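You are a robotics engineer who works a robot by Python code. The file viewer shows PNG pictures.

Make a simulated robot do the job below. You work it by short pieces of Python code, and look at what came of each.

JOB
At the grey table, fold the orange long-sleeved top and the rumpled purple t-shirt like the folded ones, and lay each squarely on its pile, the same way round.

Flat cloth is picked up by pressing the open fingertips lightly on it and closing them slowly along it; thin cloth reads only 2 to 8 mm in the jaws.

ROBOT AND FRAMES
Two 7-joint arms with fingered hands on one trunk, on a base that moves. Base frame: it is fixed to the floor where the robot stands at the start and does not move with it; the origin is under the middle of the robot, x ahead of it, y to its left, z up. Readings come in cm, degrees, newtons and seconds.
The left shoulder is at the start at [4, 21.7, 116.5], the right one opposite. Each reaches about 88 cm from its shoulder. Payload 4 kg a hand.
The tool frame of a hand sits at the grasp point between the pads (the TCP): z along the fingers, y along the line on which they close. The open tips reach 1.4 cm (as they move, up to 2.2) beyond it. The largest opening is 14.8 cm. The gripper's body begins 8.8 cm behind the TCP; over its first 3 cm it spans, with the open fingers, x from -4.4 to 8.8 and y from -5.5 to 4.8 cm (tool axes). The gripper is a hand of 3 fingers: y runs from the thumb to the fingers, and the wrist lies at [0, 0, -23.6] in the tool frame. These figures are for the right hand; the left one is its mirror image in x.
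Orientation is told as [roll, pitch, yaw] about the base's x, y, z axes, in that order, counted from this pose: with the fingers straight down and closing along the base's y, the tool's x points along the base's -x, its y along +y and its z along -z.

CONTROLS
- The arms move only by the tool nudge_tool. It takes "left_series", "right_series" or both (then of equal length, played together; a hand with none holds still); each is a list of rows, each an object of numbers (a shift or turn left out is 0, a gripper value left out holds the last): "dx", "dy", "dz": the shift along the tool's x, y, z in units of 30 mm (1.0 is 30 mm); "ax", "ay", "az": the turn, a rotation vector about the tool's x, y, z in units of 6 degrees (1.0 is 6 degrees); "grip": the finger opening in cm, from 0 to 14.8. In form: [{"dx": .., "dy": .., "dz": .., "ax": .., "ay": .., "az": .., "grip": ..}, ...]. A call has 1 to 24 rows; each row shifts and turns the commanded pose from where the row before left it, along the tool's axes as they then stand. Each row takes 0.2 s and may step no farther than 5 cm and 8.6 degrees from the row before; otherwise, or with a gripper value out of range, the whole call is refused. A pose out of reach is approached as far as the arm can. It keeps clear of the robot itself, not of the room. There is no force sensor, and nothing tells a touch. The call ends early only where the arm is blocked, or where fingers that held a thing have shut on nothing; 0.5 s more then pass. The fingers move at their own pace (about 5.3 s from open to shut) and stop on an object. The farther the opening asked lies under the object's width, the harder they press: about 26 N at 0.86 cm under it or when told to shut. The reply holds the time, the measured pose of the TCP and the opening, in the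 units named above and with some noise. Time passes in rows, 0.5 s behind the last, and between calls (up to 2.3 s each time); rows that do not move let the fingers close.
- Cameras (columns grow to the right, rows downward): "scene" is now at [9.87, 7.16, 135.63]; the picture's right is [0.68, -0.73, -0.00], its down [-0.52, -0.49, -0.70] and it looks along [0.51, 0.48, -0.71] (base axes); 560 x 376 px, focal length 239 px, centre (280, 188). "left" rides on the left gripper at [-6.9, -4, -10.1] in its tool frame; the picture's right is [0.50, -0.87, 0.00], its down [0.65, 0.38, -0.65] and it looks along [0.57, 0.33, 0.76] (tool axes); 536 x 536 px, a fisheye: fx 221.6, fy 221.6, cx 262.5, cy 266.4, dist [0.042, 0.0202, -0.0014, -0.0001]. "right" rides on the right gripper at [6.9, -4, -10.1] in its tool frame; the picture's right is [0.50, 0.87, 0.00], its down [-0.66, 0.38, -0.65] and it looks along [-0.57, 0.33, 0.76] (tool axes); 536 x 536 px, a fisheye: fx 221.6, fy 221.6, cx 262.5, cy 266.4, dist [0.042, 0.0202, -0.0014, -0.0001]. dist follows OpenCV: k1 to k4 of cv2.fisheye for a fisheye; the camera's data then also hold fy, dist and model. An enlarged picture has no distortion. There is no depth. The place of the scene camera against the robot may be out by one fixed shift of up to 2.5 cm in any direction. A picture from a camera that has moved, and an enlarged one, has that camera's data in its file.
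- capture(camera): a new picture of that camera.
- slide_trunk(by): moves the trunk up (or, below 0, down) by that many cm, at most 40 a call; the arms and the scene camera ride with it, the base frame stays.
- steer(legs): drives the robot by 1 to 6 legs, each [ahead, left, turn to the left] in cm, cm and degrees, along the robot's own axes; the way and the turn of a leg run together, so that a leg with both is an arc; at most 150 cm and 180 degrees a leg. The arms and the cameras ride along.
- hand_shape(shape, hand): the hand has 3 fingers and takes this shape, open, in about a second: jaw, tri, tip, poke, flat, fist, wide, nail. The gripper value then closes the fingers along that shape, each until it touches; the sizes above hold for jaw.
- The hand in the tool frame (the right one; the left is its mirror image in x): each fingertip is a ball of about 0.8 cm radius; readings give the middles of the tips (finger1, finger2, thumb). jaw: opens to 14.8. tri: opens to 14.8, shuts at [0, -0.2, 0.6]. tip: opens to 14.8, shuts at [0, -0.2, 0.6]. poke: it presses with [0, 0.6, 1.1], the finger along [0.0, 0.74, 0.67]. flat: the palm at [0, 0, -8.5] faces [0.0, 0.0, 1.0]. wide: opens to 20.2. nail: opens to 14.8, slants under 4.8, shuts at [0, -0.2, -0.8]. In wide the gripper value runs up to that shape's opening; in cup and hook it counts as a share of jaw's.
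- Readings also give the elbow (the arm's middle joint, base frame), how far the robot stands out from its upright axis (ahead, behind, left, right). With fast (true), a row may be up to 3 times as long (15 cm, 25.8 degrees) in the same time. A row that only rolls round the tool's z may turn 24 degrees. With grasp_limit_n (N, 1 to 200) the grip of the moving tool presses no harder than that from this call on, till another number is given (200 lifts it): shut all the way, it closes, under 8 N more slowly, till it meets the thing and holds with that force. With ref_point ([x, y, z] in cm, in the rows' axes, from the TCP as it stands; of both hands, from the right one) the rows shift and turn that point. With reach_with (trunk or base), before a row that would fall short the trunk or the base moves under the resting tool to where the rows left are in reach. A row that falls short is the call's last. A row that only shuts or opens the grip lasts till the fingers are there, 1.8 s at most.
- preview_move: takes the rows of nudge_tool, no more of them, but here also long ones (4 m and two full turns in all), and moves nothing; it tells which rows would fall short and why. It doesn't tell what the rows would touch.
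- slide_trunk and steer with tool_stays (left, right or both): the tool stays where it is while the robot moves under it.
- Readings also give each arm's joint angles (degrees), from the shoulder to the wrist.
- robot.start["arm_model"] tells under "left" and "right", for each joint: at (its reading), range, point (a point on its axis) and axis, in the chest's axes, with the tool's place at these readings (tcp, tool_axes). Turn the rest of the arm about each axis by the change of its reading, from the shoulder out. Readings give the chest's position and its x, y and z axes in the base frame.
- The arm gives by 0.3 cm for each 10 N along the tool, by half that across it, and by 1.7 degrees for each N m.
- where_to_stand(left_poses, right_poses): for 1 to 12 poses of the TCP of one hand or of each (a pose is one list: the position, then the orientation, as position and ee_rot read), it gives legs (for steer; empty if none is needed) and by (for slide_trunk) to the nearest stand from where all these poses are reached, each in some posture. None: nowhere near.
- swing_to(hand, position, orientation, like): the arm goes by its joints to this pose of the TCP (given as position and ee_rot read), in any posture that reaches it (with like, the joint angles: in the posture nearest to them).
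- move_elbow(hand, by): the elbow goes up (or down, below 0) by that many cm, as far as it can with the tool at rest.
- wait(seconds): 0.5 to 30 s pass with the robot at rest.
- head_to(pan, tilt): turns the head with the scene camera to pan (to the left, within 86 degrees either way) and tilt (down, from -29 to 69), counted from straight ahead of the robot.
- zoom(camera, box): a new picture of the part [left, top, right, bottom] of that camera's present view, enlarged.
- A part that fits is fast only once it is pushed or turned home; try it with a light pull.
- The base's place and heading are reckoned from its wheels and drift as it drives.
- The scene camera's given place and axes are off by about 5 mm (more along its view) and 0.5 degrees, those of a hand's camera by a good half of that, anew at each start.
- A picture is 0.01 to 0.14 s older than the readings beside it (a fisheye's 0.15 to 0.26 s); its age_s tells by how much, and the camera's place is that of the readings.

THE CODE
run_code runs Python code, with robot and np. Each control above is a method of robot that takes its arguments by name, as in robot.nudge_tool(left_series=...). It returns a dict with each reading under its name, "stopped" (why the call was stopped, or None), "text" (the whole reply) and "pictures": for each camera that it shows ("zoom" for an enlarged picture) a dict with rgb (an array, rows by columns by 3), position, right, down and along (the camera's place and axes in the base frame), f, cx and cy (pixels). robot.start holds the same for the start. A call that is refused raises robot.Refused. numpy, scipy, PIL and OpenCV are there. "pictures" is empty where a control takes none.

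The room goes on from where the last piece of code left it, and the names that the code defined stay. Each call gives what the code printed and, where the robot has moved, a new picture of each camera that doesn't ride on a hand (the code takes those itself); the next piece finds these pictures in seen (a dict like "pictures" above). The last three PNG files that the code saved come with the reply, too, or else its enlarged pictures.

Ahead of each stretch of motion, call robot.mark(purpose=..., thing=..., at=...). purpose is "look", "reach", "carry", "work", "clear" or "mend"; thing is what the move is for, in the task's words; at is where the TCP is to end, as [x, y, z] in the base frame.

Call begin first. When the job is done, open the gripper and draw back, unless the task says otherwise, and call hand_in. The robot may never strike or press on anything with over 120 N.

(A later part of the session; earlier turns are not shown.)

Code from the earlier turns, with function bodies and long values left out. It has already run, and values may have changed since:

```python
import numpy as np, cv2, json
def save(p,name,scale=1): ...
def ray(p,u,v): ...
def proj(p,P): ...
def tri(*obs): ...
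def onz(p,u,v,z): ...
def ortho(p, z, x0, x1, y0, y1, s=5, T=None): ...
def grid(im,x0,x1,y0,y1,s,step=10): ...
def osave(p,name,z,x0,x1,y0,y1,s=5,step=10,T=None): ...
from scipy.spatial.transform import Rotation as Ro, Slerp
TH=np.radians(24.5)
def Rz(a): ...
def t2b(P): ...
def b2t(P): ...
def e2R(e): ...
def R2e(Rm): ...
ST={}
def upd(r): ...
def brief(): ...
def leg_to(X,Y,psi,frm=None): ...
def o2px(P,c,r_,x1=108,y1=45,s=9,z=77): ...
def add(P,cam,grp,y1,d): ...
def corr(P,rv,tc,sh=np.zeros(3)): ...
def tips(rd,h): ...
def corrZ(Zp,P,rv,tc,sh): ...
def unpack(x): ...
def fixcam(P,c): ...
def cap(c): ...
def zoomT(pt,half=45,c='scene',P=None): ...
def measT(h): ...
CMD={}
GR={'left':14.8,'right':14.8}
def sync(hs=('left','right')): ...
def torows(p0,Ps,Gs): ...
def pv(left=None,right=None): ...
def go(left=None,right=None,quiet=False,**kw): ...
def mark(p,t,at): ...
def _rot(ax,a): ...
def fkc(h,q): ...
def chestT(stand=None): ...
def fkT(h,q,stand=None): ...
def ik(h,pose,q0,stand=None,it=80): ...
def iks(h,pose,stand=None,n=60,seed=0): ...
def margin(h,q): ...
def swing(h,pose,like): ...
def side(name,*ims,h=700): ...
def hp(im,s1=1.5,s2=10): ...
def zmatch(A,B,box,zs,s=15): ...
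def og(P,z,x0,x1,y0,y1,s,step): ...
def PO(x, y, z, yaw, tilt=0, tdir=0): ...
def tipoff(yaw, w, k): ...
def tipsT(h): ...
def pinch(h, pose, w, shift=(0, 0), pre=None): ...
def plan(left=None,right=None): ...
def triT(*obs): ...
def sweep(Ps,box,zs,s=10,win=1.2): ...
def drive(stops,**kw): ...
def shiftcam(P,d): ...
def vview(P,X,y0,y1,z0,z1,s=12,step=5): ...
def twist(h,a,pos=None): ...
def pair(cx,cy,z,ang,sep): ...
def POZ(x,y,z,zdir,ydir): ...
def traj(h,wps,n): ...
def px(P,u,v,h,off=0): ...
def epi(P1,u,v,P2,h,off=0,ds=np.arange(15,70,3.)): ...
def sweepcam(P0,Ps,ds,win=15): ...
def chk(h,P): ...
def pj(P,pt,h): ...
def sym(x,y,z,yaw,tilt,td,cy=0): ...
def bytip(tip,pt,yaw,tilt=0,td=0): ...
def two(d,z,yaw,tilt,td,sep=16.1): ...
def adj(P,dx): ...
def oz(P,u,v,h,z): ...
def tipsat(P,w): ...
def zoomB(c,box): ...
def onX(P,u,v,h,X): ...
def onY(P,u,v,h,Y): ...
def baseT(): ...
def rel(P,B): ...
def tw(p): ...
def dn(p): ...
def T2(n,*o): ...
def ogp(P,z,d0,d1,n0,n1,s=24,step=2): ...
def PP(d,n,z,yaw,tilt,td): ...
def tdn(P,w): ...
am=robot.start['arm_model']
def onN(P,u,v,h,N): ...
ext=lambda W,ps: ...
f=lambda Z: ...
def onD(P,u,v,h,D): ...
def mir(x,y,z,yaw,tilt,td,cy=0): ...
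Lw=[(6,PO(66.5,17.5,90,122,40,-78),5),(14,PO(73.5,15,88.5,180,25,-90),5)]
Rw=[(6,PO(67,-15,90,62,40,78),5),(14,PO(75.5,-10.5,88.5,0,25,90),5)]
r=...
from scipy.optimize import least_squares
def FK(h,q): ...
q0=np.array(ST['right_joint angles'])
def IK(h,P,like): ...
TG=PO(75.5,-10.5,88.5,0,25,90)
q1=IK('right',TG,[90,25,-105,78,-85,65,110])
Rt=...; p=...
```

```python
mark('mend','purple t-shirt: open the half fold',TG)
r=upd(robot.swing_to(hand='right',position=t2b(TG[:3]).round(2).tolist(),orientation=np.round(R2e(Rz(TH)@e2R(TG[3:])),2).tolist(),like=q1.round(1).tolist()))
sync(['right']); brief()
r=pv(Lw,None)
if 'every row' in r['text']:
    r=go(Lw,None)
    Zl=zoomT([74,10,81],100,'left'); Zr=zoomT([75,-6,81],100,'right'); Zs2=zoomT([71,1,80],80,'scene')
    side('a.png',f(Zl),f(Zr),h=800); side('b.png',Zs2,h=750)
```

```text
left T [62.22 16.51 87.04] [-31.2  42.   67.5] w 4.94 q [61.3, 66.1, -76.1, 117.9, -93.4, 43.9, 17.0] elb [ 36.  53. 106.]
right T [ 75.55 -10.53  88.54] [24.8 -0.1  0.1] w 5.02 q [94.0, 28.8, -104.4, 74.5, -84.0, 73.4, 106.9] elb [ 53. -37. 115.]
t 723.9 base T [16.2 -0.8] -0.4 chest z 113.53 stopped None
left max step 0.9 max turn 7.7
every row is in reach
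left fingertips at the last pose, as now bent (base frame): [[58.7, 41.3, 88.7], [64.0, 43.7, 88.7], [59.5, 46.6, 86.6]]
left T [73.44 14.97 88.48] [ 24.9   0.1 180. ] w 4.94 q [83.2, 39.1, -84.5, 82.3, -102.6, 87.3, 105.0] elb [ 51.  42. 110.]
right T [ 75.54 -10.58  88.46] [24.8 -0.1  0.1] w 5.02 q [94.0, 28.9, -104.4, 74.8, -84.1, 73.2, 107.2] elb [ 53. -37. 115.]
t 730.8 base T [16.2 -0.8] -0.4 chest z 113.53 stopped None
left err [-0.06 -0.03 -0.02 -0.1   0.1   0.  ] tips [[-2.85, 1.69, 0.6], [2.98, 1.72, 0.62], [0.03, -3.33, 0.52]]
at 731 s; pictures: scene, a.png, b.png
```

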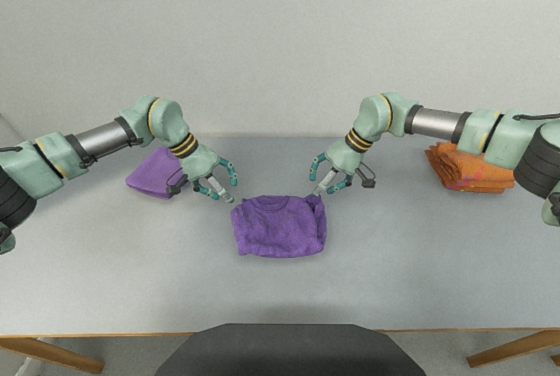

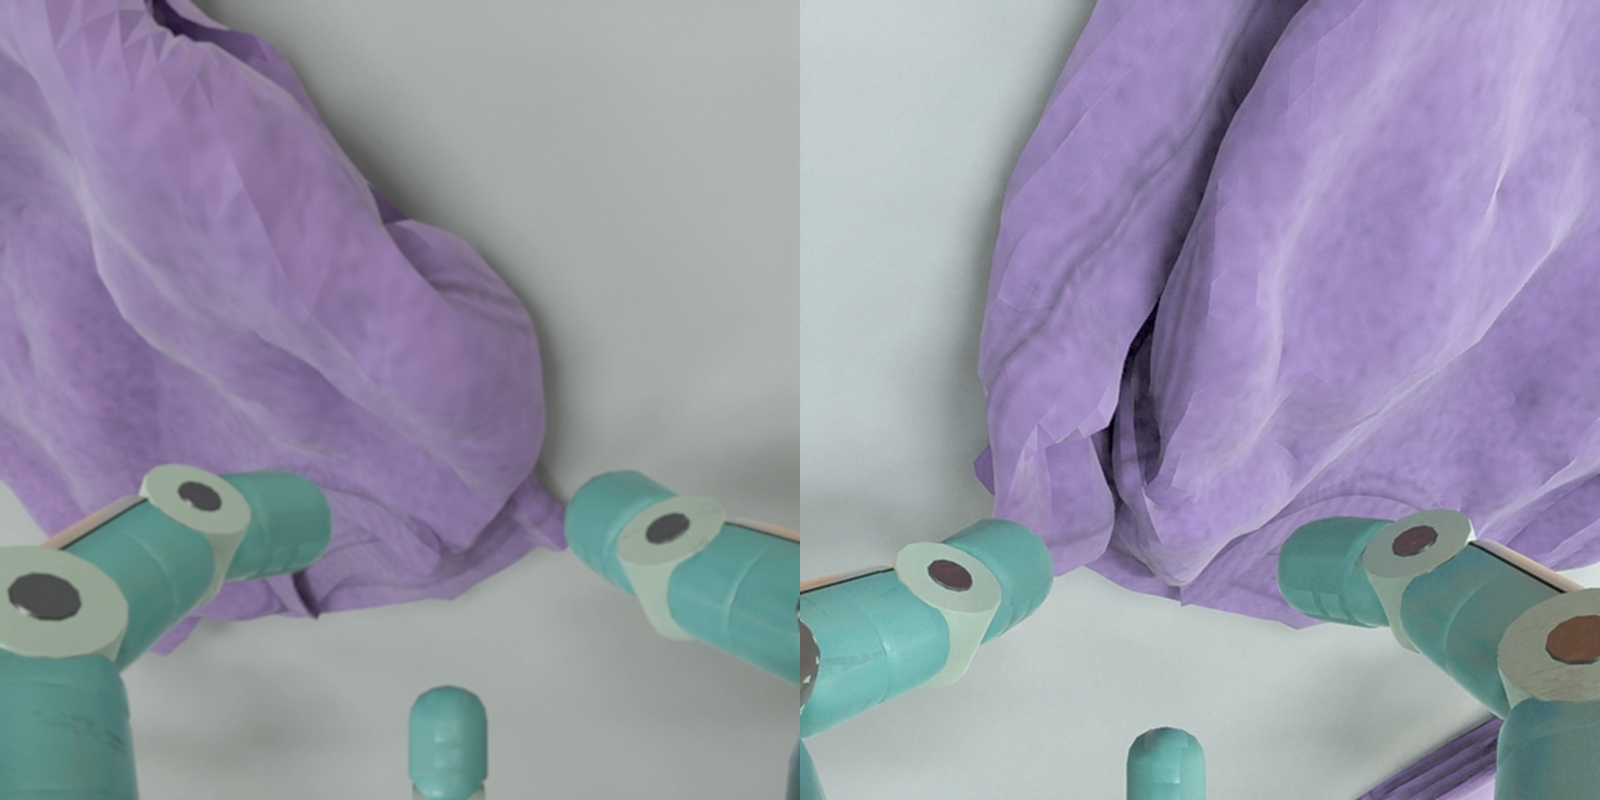

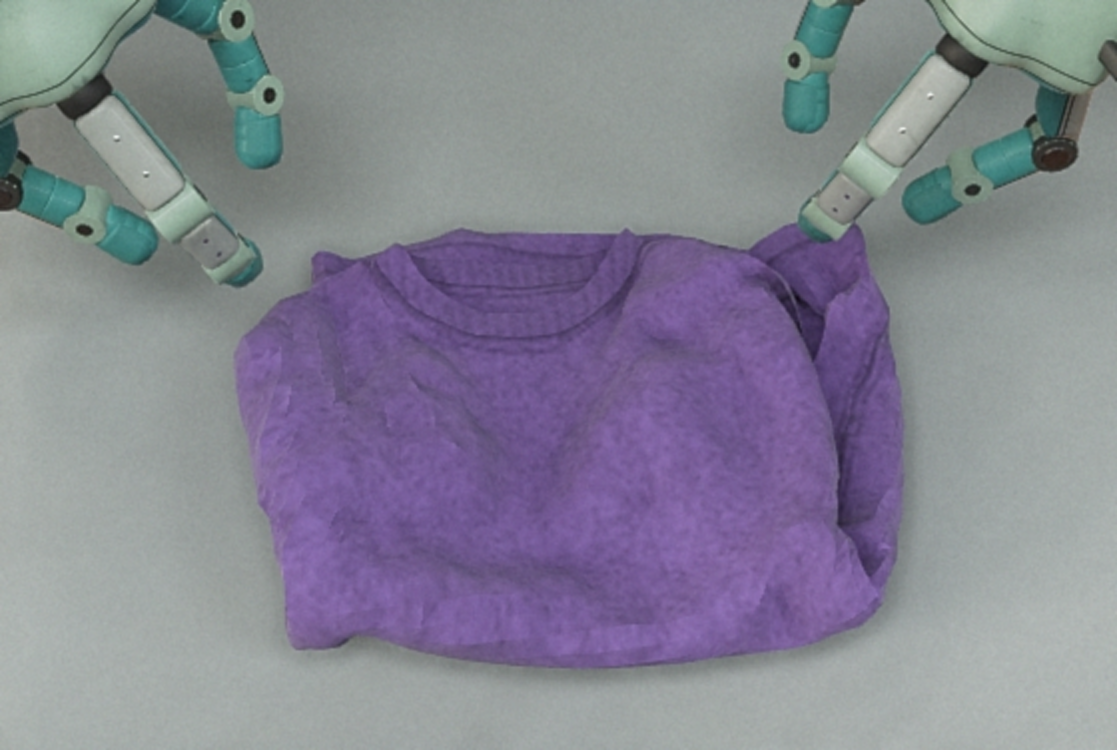

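```python
for nm,Ps,box in (('L',[Zl,Zs2],(66,80,4,16)),('R',[Zr,Zs2],(66,82,-14,0))):
    H,Sc=sweep(Ps,box,np.arange(78.2,85.1,0.2),s=10,win=2.0)
    print(nm,'X rows from',box[1]-1,'down by 2; Y cols from',box[3]-1,'down by 2'); print(H[10::20,10::20].round(1))
print('L shoulder corner',triT(px(Zl,540,450,800),px(Zs2,250,330,750)))
print('L ridge',triT(px(Zl,440,470,800),px(Zs2,300,310,750)))
print('R corner',triT(px(Zr,1150,490,800,800),px(Zs2,768,268,750)))
print('R collar',triT(px(Zr,1182,603,800,800),px(Zs2,628,229,750)))
print('R hem flap tip',triT(px(Zr,1040,428,800,800),px(Zs2,866,277,750)))
side('a.png',np.asarray(og(Zl,81.5,62,84,0,20,34,2)),np.asarray(og(Zs2,81.5,62,84,0,20,34,2)),h=748)
side('b.png',np.asarray(og(Zr,82,62,84,-18,2,34,2)),np.asarray(og(Zs2,82,62,84,-18,2,34,2)),h=748)
```

```text
L X rows from 79 down by 2; Y cols from 15 down by 2
[[78.8 78.8 78.6 78.6 78.8 80.2]
 [79.2 78.6 78.2 79.  78.8 81.4]
 [79.  79.  79.  81.4 81.4 82.6]
 [79.2 79.2 79.2 81.8 81.6 83.8]
 [79.2 79.4 82.4 82.6 79.  83.8]
 [79.4 80.  82.8 83.8 79.  82.8]
 [80.  80.2 81.4 81.4 79.  81.8]]
R X rows from 81 down by 2; Y cols from -1 down by 2
[[84.6 78.2 78.2 81.8 78.2 78.2 78.2]
 [78.4 78.4 79.  79.8 79.4 79.  78.2]
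 [80.6 80.6 79.8 78.2 81.4 79.4 79.6]
 [80.8 81.  81.2 81.6 81.4 84.2 79.8]
 [81.  80.8 81.4 81.6 81.6 84.6 79.2]
 [81.  81.  81.6 81.8 81.  84.6 79.2]
 [81.8 83.  81.4 81.4 81.  84.  84. ]
 [81.8 81.4 81.4 81.4 81.  81.  84. ]]
L shoulder corner (array([74.2, 14. , 80.4]), [0.81, 0.81])
L ridge (array([73.6, 11.7, 81.9]), [0.43, 0.43])
R corner (array([75.3, -7.6, 82. ]), [0.04, 0.04])
R collar (array([80.3, -1.9, 79.4]), [0.31, 0.31])
R hem flap tip (array([ 74.4, -11.5,  82.6]), [0.09, 0.09])
at 731 s; pictures: a.png, b.png
```

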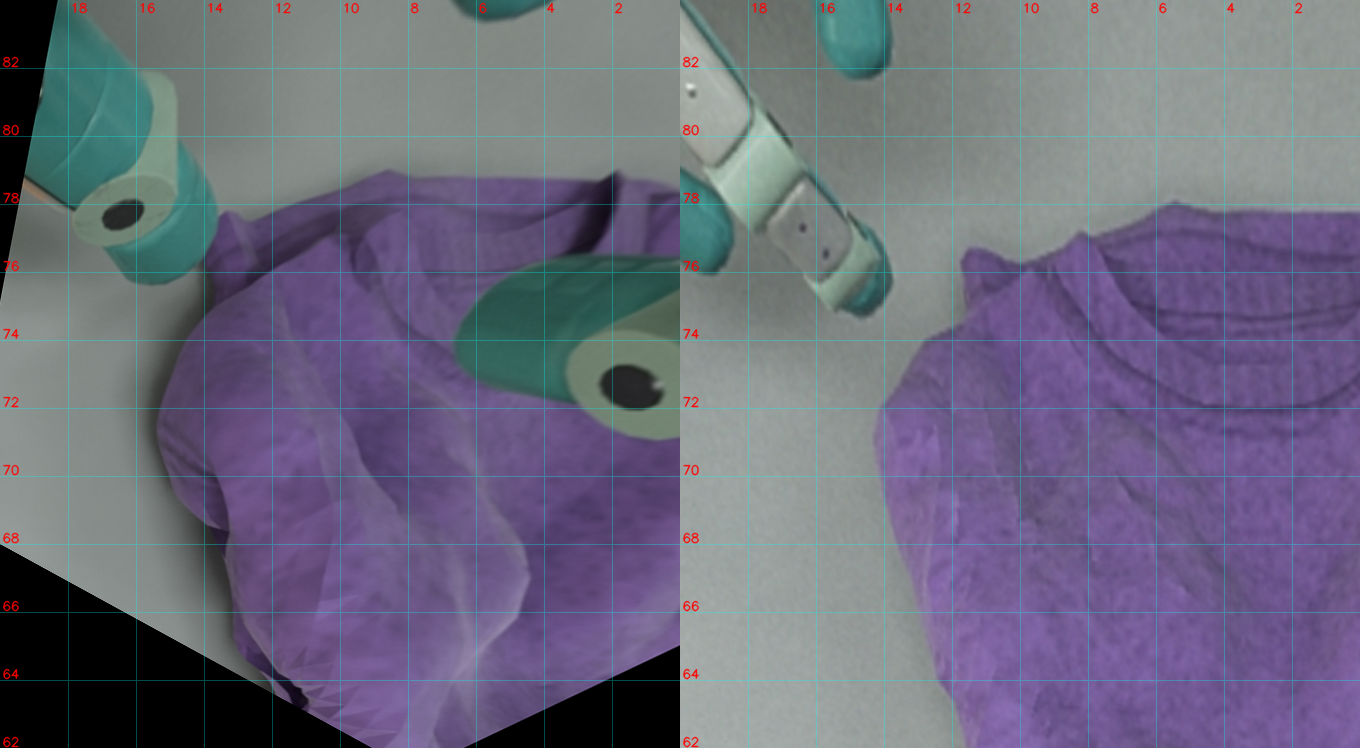

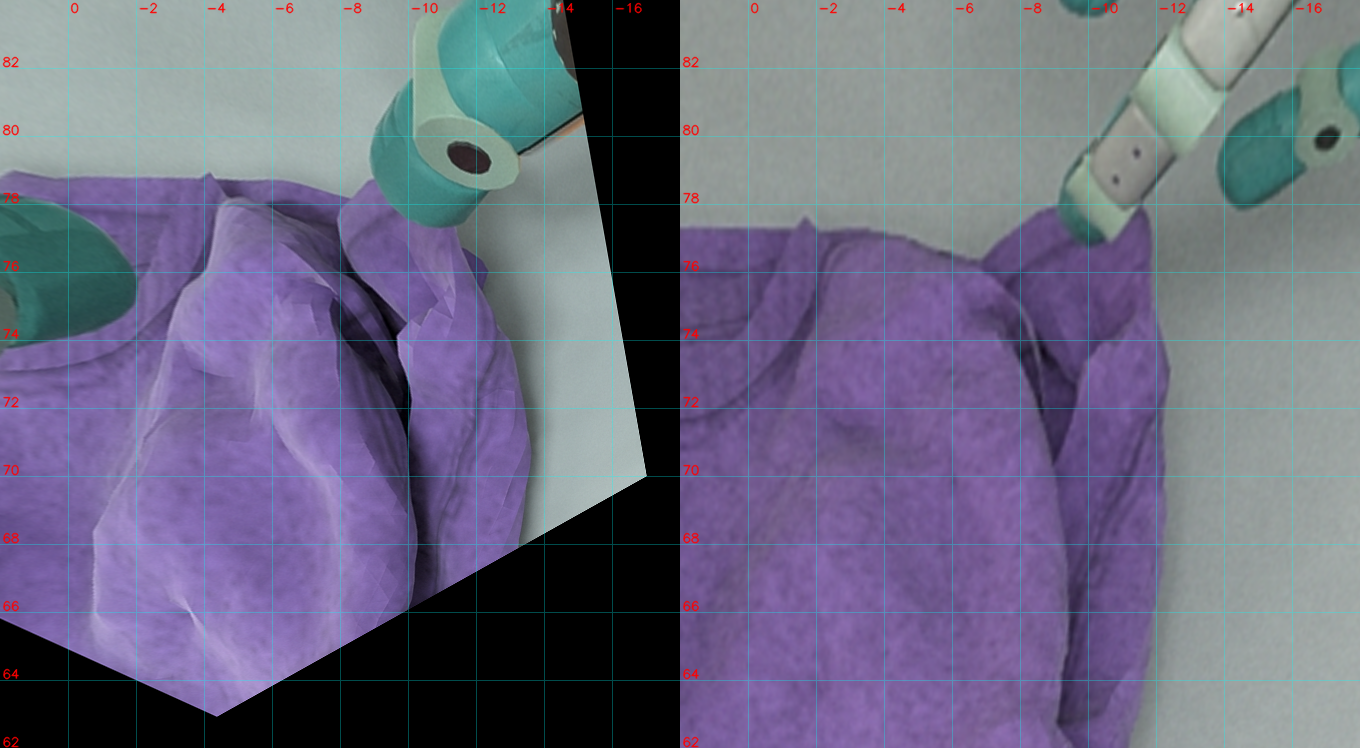

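```python
PL=PO(72.8,12.5,81.2,180,22,-90); PR=PO(74.0,-6.4,81.6,0,12,90)
print(tipsat(PL,4.6).tolist(),tipsat(PR,3.7).tolist())
Lw=[(4,PO(72.9,13.0,84.8,180,23,-90),4.6),(8,PL,4.6),(9,PL,0),(18,PO(72.8,12.2,81.2,180,22,-90),0),(20,PO(72.8,12.2,81.2,180,22,-90),0)]
Rw=[(4,PO(74.1,-6.9,85.2,0,14,90),3.7),(8,PR,3.7),(9,PR,0),(16,PO(74,-6.2,81.6,0,12,90),0),(20,PO(74,-6.2,81.6,0,12,90),0)]
r=pv(Lw,Rw)
if 'every row' in r['text']:
    mark('mend','purple t-shirt: pinch the shoulders',PL)
    r=go(Lw,Rw); GR['left']=GR['right']=0
    Zl=zoomT(PL[:3],80,'left'); Zr=zoomT(PR[:3],80,'right'); Zs=zoomT([71,1,80],80,'scene')
    side('a.png',f(Zl),f(Zr),h=750); side('b.png',Zs,h=700)
```

```text
[[75.5, 10.8, 81.2], [70.1, 10.8, 81.2], [72.8, 15.1, 79.5]] [[71.7, -5.0, 81.3], [76.3, -5.0, 81.3], [74.0, -8.9, 80.5]]
left max step 1.4 max turn 0.7
right max step 1.7 max turn 3.7
every row is in reach
left fingertips at the last pose, as now bent (base frame): [[59.2, 38.4, 81.3], [64.5, 40.8, 81.3], [60.0, 43.9, 79.5]]
right fingertips at the last pose, as now bent (base frame): [[66.6, 25.5, 81.3], [71.7, 27.9, 81.3], [71.1, 22.3, 80.3]]
left T [72.76 12.24 81.18] [ 22.1  -0.2 179.9] w 0.0 q [76.9, 34.8, -86.5, 81.6, -107.5, 81.2, 110.4] elb [ 51.  39. 107.]
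right T [73.98 -6.2  81.5 ] [12.2  0.   0.1] w 0.0 q [92.2, 17.8, -111.8, 74.2, -93.6, 71.1, 121.1] elb [ 56. -31. 114.]
t 737.3 base T [16.2 -0.8] -0.4 chest z 113.53 stopped None
left err [-0.04  0.04 -0.02  0.1  -0.2  -0.1 ] tips [[-0.9, 0.67, 0.68], [0.78, 0.69, 0.7], [-0.03, -0.47, 0.64]]
right err [-0.02  0.   -0.1   0.2   0.    0.1 ] tips [[0.5, 0.5, 0.7], [-0.61, 0.43, 0.71], [0.03, -0.88, 0.62]]
at 738 s; pictures: scene, a.png, b.png
```

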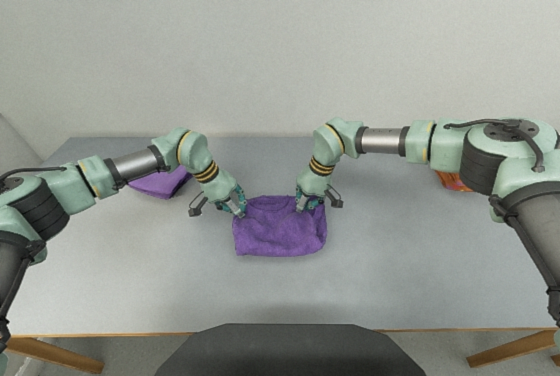

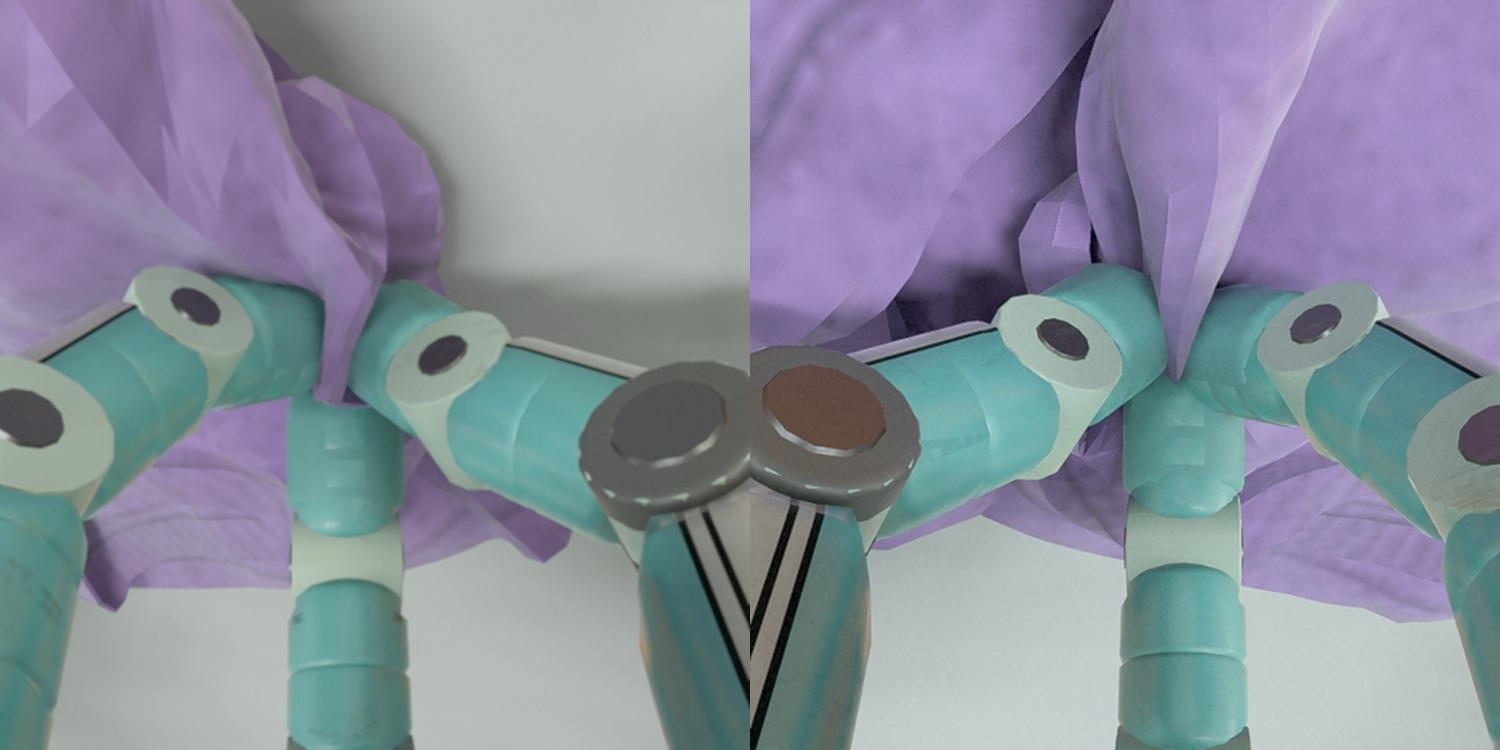

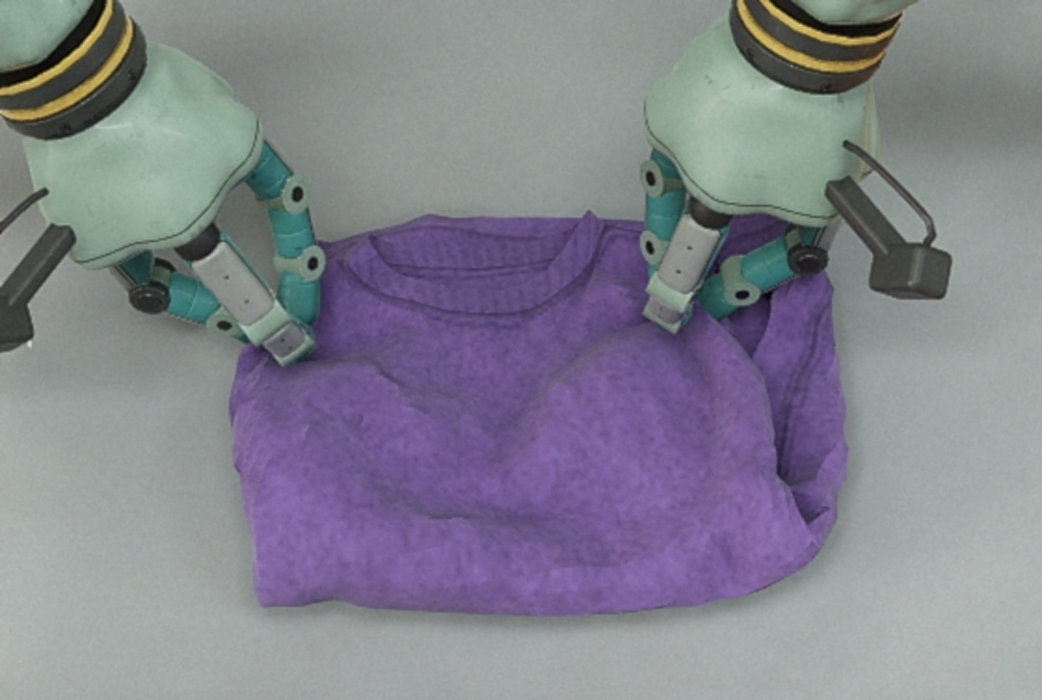

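```python
Lw=[(3,PO(71.8,12.0,84,174,30,-90)),(8,PO(67.3,11,89,145,45,-90)),(15,PO(60,9.8,93.3,95,50,-90))]
Rw=[(3,PO(72.8,-6.5,84.2,6,24,90)),(8,PO(67.8,-7.6,89,35,43,90)),(15,PO(60,-9.0,93.3,85,50,90))]
L2=[(7,PO(52,9.3,88.6,50,36,-90)),(13,PO(46.5,9.2,83.5,15,14,-90)),(16,PO(45,9.2,81.4,9,6,-90))]
R2=[(7,PO(52,-9.6,88.6,130,36,90)),(13,PO(46.5,-9.7,83.5,165,14,90)),(16,PO(45,-9.7,81.4,171,6,90))]
r=pv(Lw+[(n+15,p) for n,p in L2],Rw+[(n+15,p) for n,p in R2])
if 'every row' in r['text']:
    mark('mend','purple t-shirt: open the half fold',L2[-1][1])
    r=go(Lw,Rw)
    L=cap('left'); R=cap('right'); Zs=zoomT([66,0,84],90,'scene')
    side('a.png',f(L),f(R),h=750); side('b.png',Zs,h=700)
```

```text
left max step 1.5 max turn 8.0
right max step 1.5 max turn 8.0
every row is in reach
left fingertips at the last pose, as now bent (base frame): [[37.4, 28.1, 80.7], [36.0, 27.1, 80.7], [37.4, 26.6, 80.8]]
right fingertips at the last pose, as now bent (base frame): [[45.5, 9.6, 80.6], [44.4, 9.4, 80.6], [44.6, 10.8, 80.8]]
left T [59.95  9.79 93.39] [ 5.9 49.7 97.4] w 0.0 q [66.7, 55.2, -67.8, 115.5, -89.2, 66.6, 36.7] elb [ 42.  49. 106.]
right T [60.02 -8.92 93.34] [  6.2 -49.8  82.1] w 0.0 q [80.2, 53.6, -86.2, 115.3, -81.0, 54.4, 39.1] elb [ 44. -50. 110.]
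t 745.5 base T [16.2 -0.8] -0.4 chest z 113.53 stopped None
left err [-0.05 -0.01  0.09 -0.03 -0.04 -0.35] tips [[-0.83, 0.75, 0.71], [0.72, 0.69, 0.59], [-0.03, -0.47, 0.64]]
right err [ 0.02  0.08  0.04  0.27 -0.06 -0.15] tips [[0.35, 0.59, 0.76], [-0.61, 0.43, 0.71], [0.03, -0.88, 0.62]]
at 746 s; pictures: scene, a.png, b.png
```

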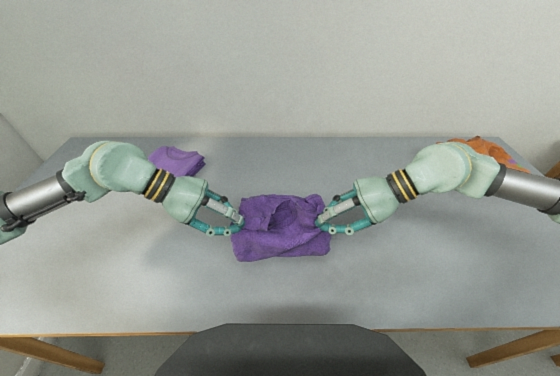

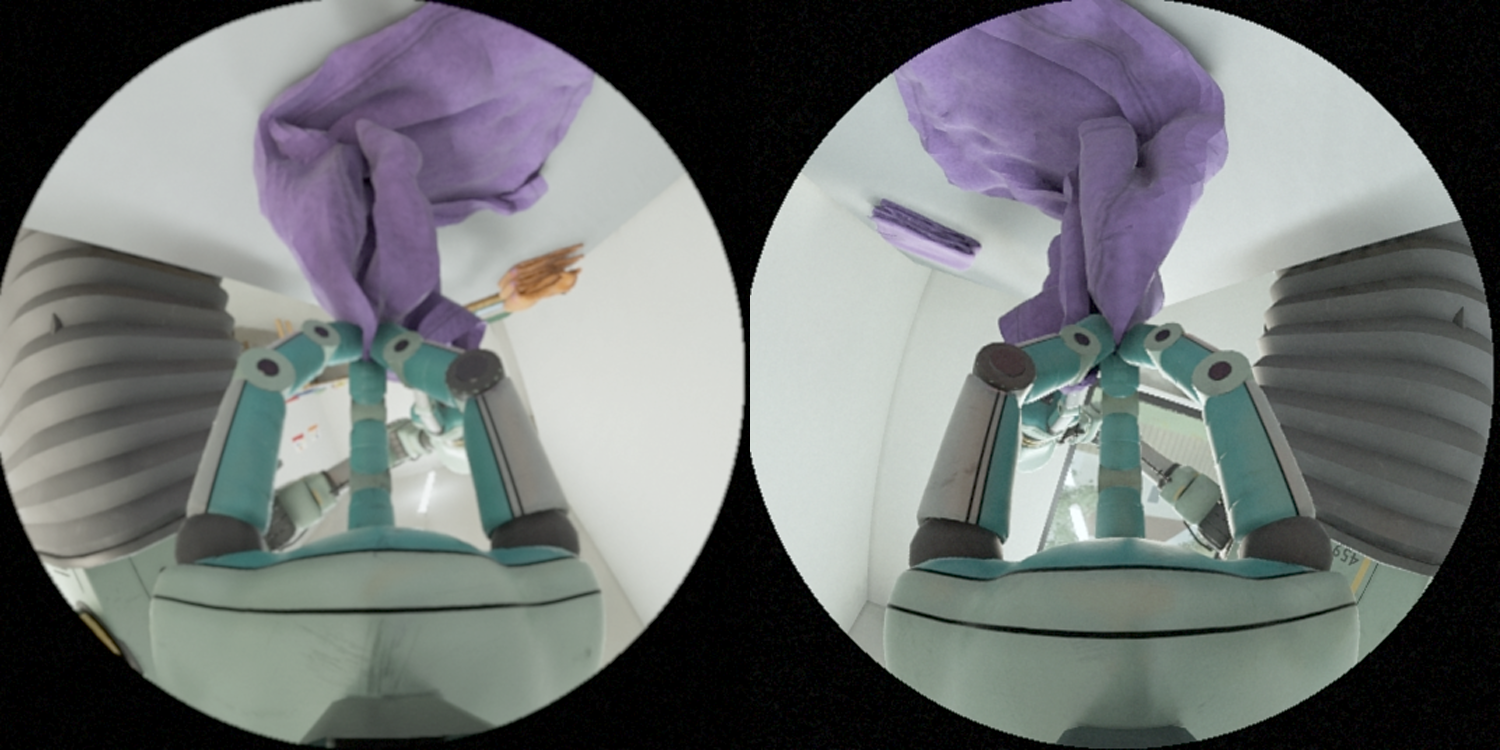

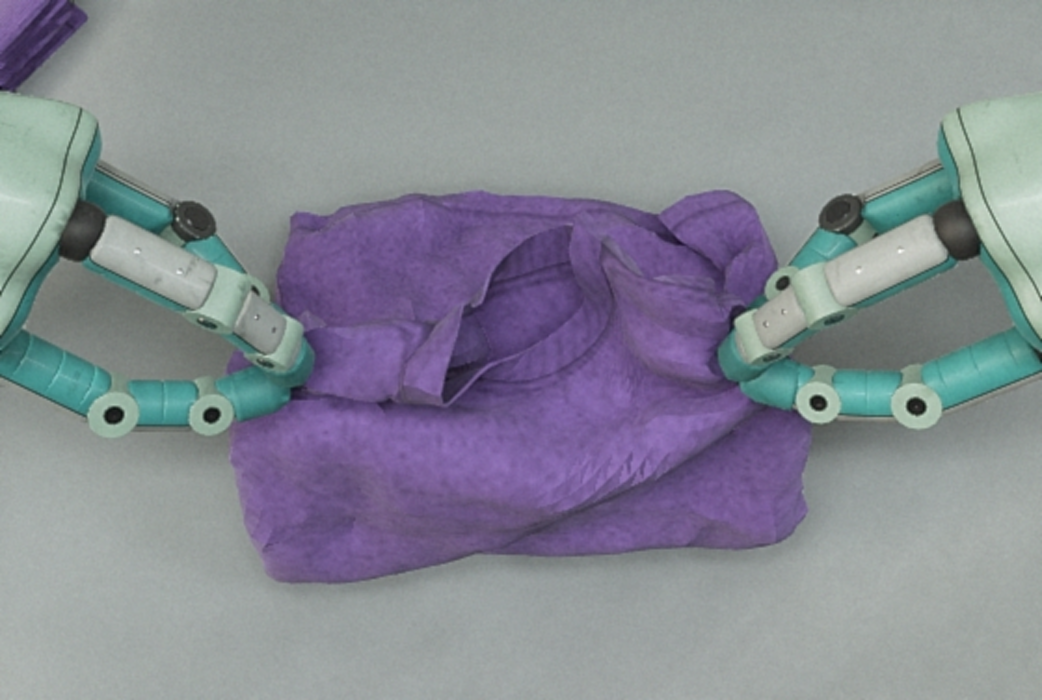

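```python
L2=[(6,PO(54.5,9.7,91,50,51,-90)),(12,PO(49.5,9.7,87,4,50,-90)),(17,PO(45.3,9.7,82.6,-5,42,-90))]
R2=[(6,PO(54.7,-9.7,91,130,51,90)),(12,PO(49.8,-9.9,87,178,50,90)),(17,PO(45.8,-9.9,82.6,190,42,90))]
r=pv(L2,R2)
if 'every row' in r['text']:
    r=go(L2,R2)
    L=cap('left'); R=cap('right'); Zs=zoomT([60,0,80],110,'scene')
    side('a.png',f(L),f(R),h=750); side('b.png',Zs,h=750); side('c.png',np.asarray(og(Zs,79.3,36,88,-22,22,18,2)),h=936)
```

```text
left max step 1.3 max turn 8.0
right max step 1.3 max turn 8.2
every row is in reach
left fingertips at the last pose, as now bent (base frame): [[37.9, 28.0, 81.7], [36.5, 27.6, 81.7], [37.5, 26.9, 82.5]]
right fingertips at the last pose, as now bent (base frame): [[46.1, 10.3, 81.7], [45.1, 10.0, 81.7], [45.1, 11.0, 82.7]]
left T [45.24  9.74 82.71] [-41.9  -3.2  -3.9] w 0.0 q [53.8, 62.4, -79.6, 141.4, -121.5, 56.3, -36.3] elb [ 37.  52. 102.]
right T [45.78 -9.84 82.62] [ -41.8    6.5 -172.6] w 0.0 q [69.1, 60.0, -97.6, 140.0, -120.7, 46.9, -34.2] elb [ 39. -52. 106.]
t 750.2 base T [16.2 -0.8] -0.4 chest z 113.22 stopped None
left err [-0.06  0.04  0.11 -0.01  0.14 -0.18] tips [[-0.73, 0.78, 0.71], [0.49, 0.82, 0.57], [-0.03, -0.47, 0.64]]
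right err [-0.02  0.06  0.02 -0.24 -0.17 -0.07] tips [[0.34, 0.55, 0.7], [-0.68, 0.43, 0.75], [0.03, -0.88, 0.62]]
at 750 s; pictures: scene, a.png, b.png, c.png
```

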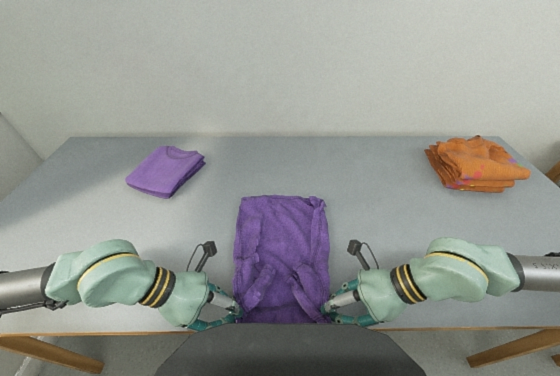

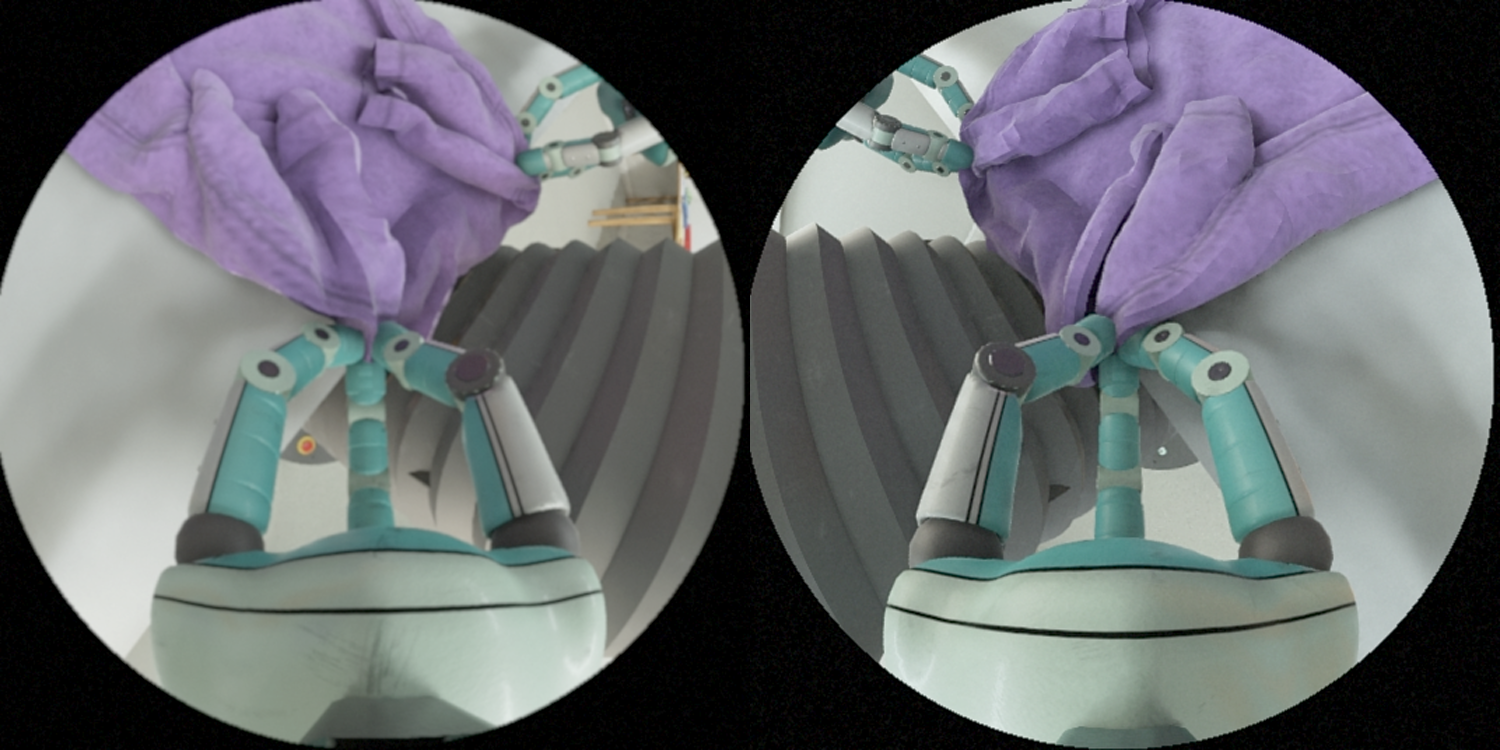

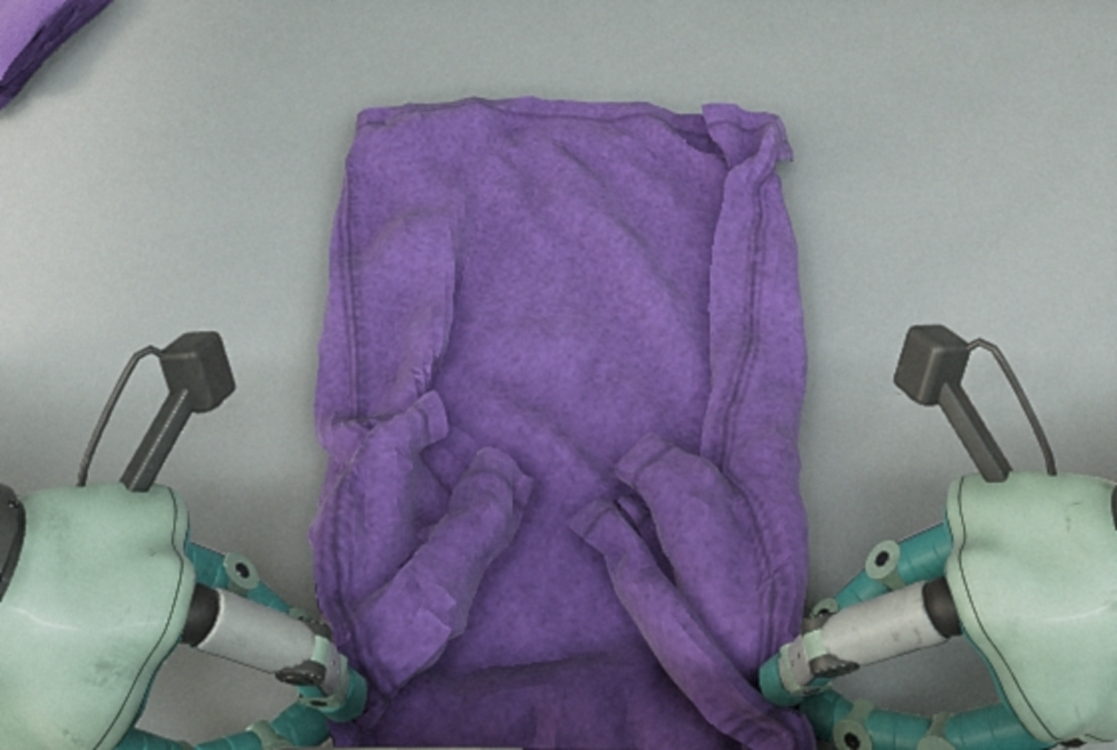

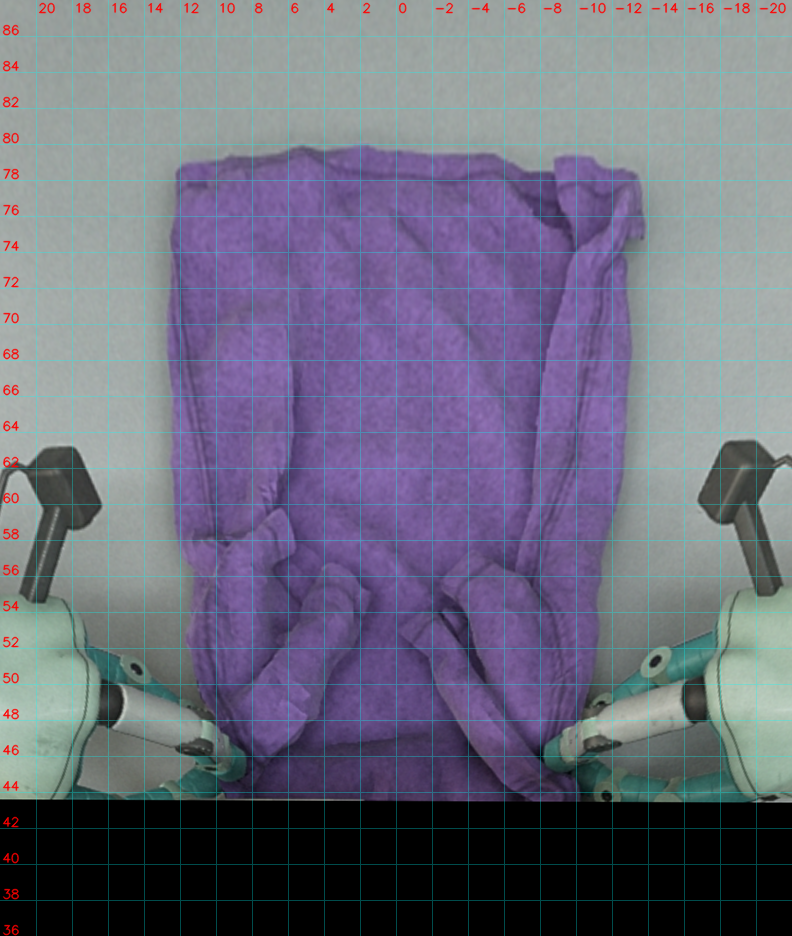

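```python
mark('mend','purple t-shirt: cuffs, to fold the sides deeper',[56.6,5,86])
Lw=[(2,PO(45.2,9.7,81.7,-5,34,-90),0),(3,PO(45.2,9.7,81.7,-5,34,-90),3.2),(8,PO(45.2,9.8,81.9,-5,32,-90),3.2),(12,PO(45.8,12.5,84.5,0,26,-90),4.0),(19,PO(51,11,88.5,52,14,-90),5.5),(26,PO(56.4,6.2,86.5,107,6,-90),6.0)]
Rw=[(2,PO(45.6,-9.9,81.7,190,34,90),0),(3,PO(45.6,-9.9,81.7,190,34,90),3.2),(8,PO(45.6,-10,81.9,190,32,90),3.2),(12,PO(46.2,-12.7,84.5,184,26,90),4.0),(19,PO(50,-15,88.5,132,18,90),4.5),(26,PO(54,-13,88,80,14,90),4.5)]
r=pv(Lw,Rw)
if 'every row' in r['text']:
    r=go(Lw,Rw)
    L=cap('left'); R=cap('right'); Zs=zoomT([60,0,80],110,'scene')
    Zl=zoomT([52,4,79.5],115,'left'); Zr=zoomT([50,-4,79.5],115,'right')
    side('a.png',f(Zl),f(Zr),h=800); side('b.png',Zs,h=750); side('c.png',np.asarray(og(Zl,80,34,66,-12,16,26,2)),np.asarray(og(Zr,80,34,66,-16,12,26,2)),h=832)
```

```text
left max step 1.1 max turn 8.2
right max step 1.0 max turn 7.7
left hand would fall short: row 11, 12 (row 11: joint 4 at its end (1 is at the shoulder); short by 1.0 cm and 2.0 degrees; another posture of the arm reaches the last pose; with reach_with the robot looks for a place from which the rows are in reach)
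left fingertips at the last pose, as now bent (base frame): [[47.7, 29.0, 85.8], [48.5, 28.1, 86.0], [49.1, 29.3, 85.8]]
right fingertips at the last pose, as now bent (base frame): [[53.9, 10.3, 87.3], [53.8, 11.4, 87.4], [55.2, 11.0, 87.3]]
at 750 s; pictures: scene
```

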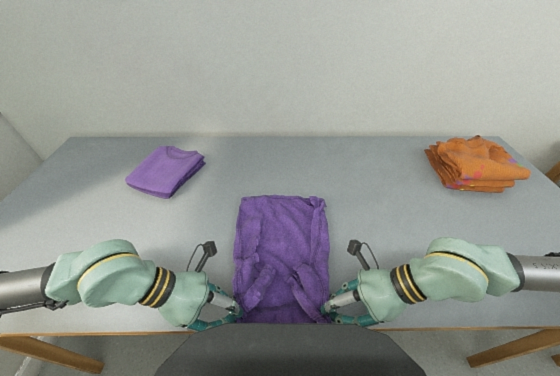

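```python
Lw=[(2,PO(45.2,9.7,81.8,-5,38,-96),0),(3,PO(45.2,9.7,81.8,-5,38,-96),3.2),(8,PO(45.2,9.8,82.0,-5,36,-100),3.2),(12,PO(46.2,12.6,84.2,0,32,-104),4.0),(19,PO(52,11,88.3,52,16,-100),5.5),(26,PO(56.4,6.2,86.5,107,6,-90),6.0)]
Rw=[(2,PO(45.6,-9.9,81.8,190,38,96),0),(3,PO(45.6,-9.9,81.8,190,38,96),3.2),(8,PO(45.6,-10,82.0,190,36,100),3.2),(12,PO(46.6,-12.8,84.2,184,32,104),4.0),(19,PO(51,-15,88.3,132,20,100),4.5),(26,PO(54,-13,88,80,14,90),4.5)]
r=pv(Lw,Rw)
if 'every row' in r['text']:
    r=go(Lw,Rw)
    L=cap('left'); R=cap('right'); Zs=zoomT([60,0,80],110,'scene')
    Zl=zoomT([52,4,79.5],115,'left'); Zr=zoomT([50,-4,79.5],115,'right')
    side('a.png',f(Zl),f(Zr),h=800); side('b.png',Zs,h=750); side('c.png',np.asarray(og(Zl,80,34,66,-12,16,26,2)),np.asarray(og(Zr,80,34,66,-16,12,26,2)),h=832)
```

```text
left max step 1.0 max turn 8.3
right max step 0.9 max turn 7.7
every row is in reach
left fingertips at the last pose, as now bent (base frame): [[47.7, 29.0, 85.8], [48.5, 28.1, 86.0], [49.1, 29.3, 85.8]]
right fingertips at the last pose, as now bent (base frame): [[53.9, 10.3, 87.3], [53.8, 11.4, 87.4], [55.3, 11.0, 87.3]]
left T [56.37  6.21 86.58] [  1.7   5.6 106.9] w 5.78 q [76.5, 29.1, -79.0, 120.7, -136.3, 114.9, 68.9] elb [ 53.  36. 106.]
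right T [ 53.98 -12.97  88.  ] [  2.7 -13.8  79.4] w 4.44 q [86.0, 45.0, -89.5, 129.6, -119.2, 90.7, 67.5] elb [ 48. -46. 111.]
t 758.8 base T [16.2 -0.8] -0.4 chest z 113.16 stopped None
left err [-0.03  0.01  0.08 -0.06 -0.14 -0.19] tips [[-3.15, 1.91, 0.64], [3.32, 1.85, 0.56], [0.03, -3.66, 0.6]]
right err [-0.02  0.03  0.    0.22 -0.02 -0.3 ] tips [[2.62, 1.45, 0.57], [-2.63, 1.54, 0.62], [0.02, -3.0, 0.62]]
at 759 s; pictures: scene, a.png, b.png, c.png
```

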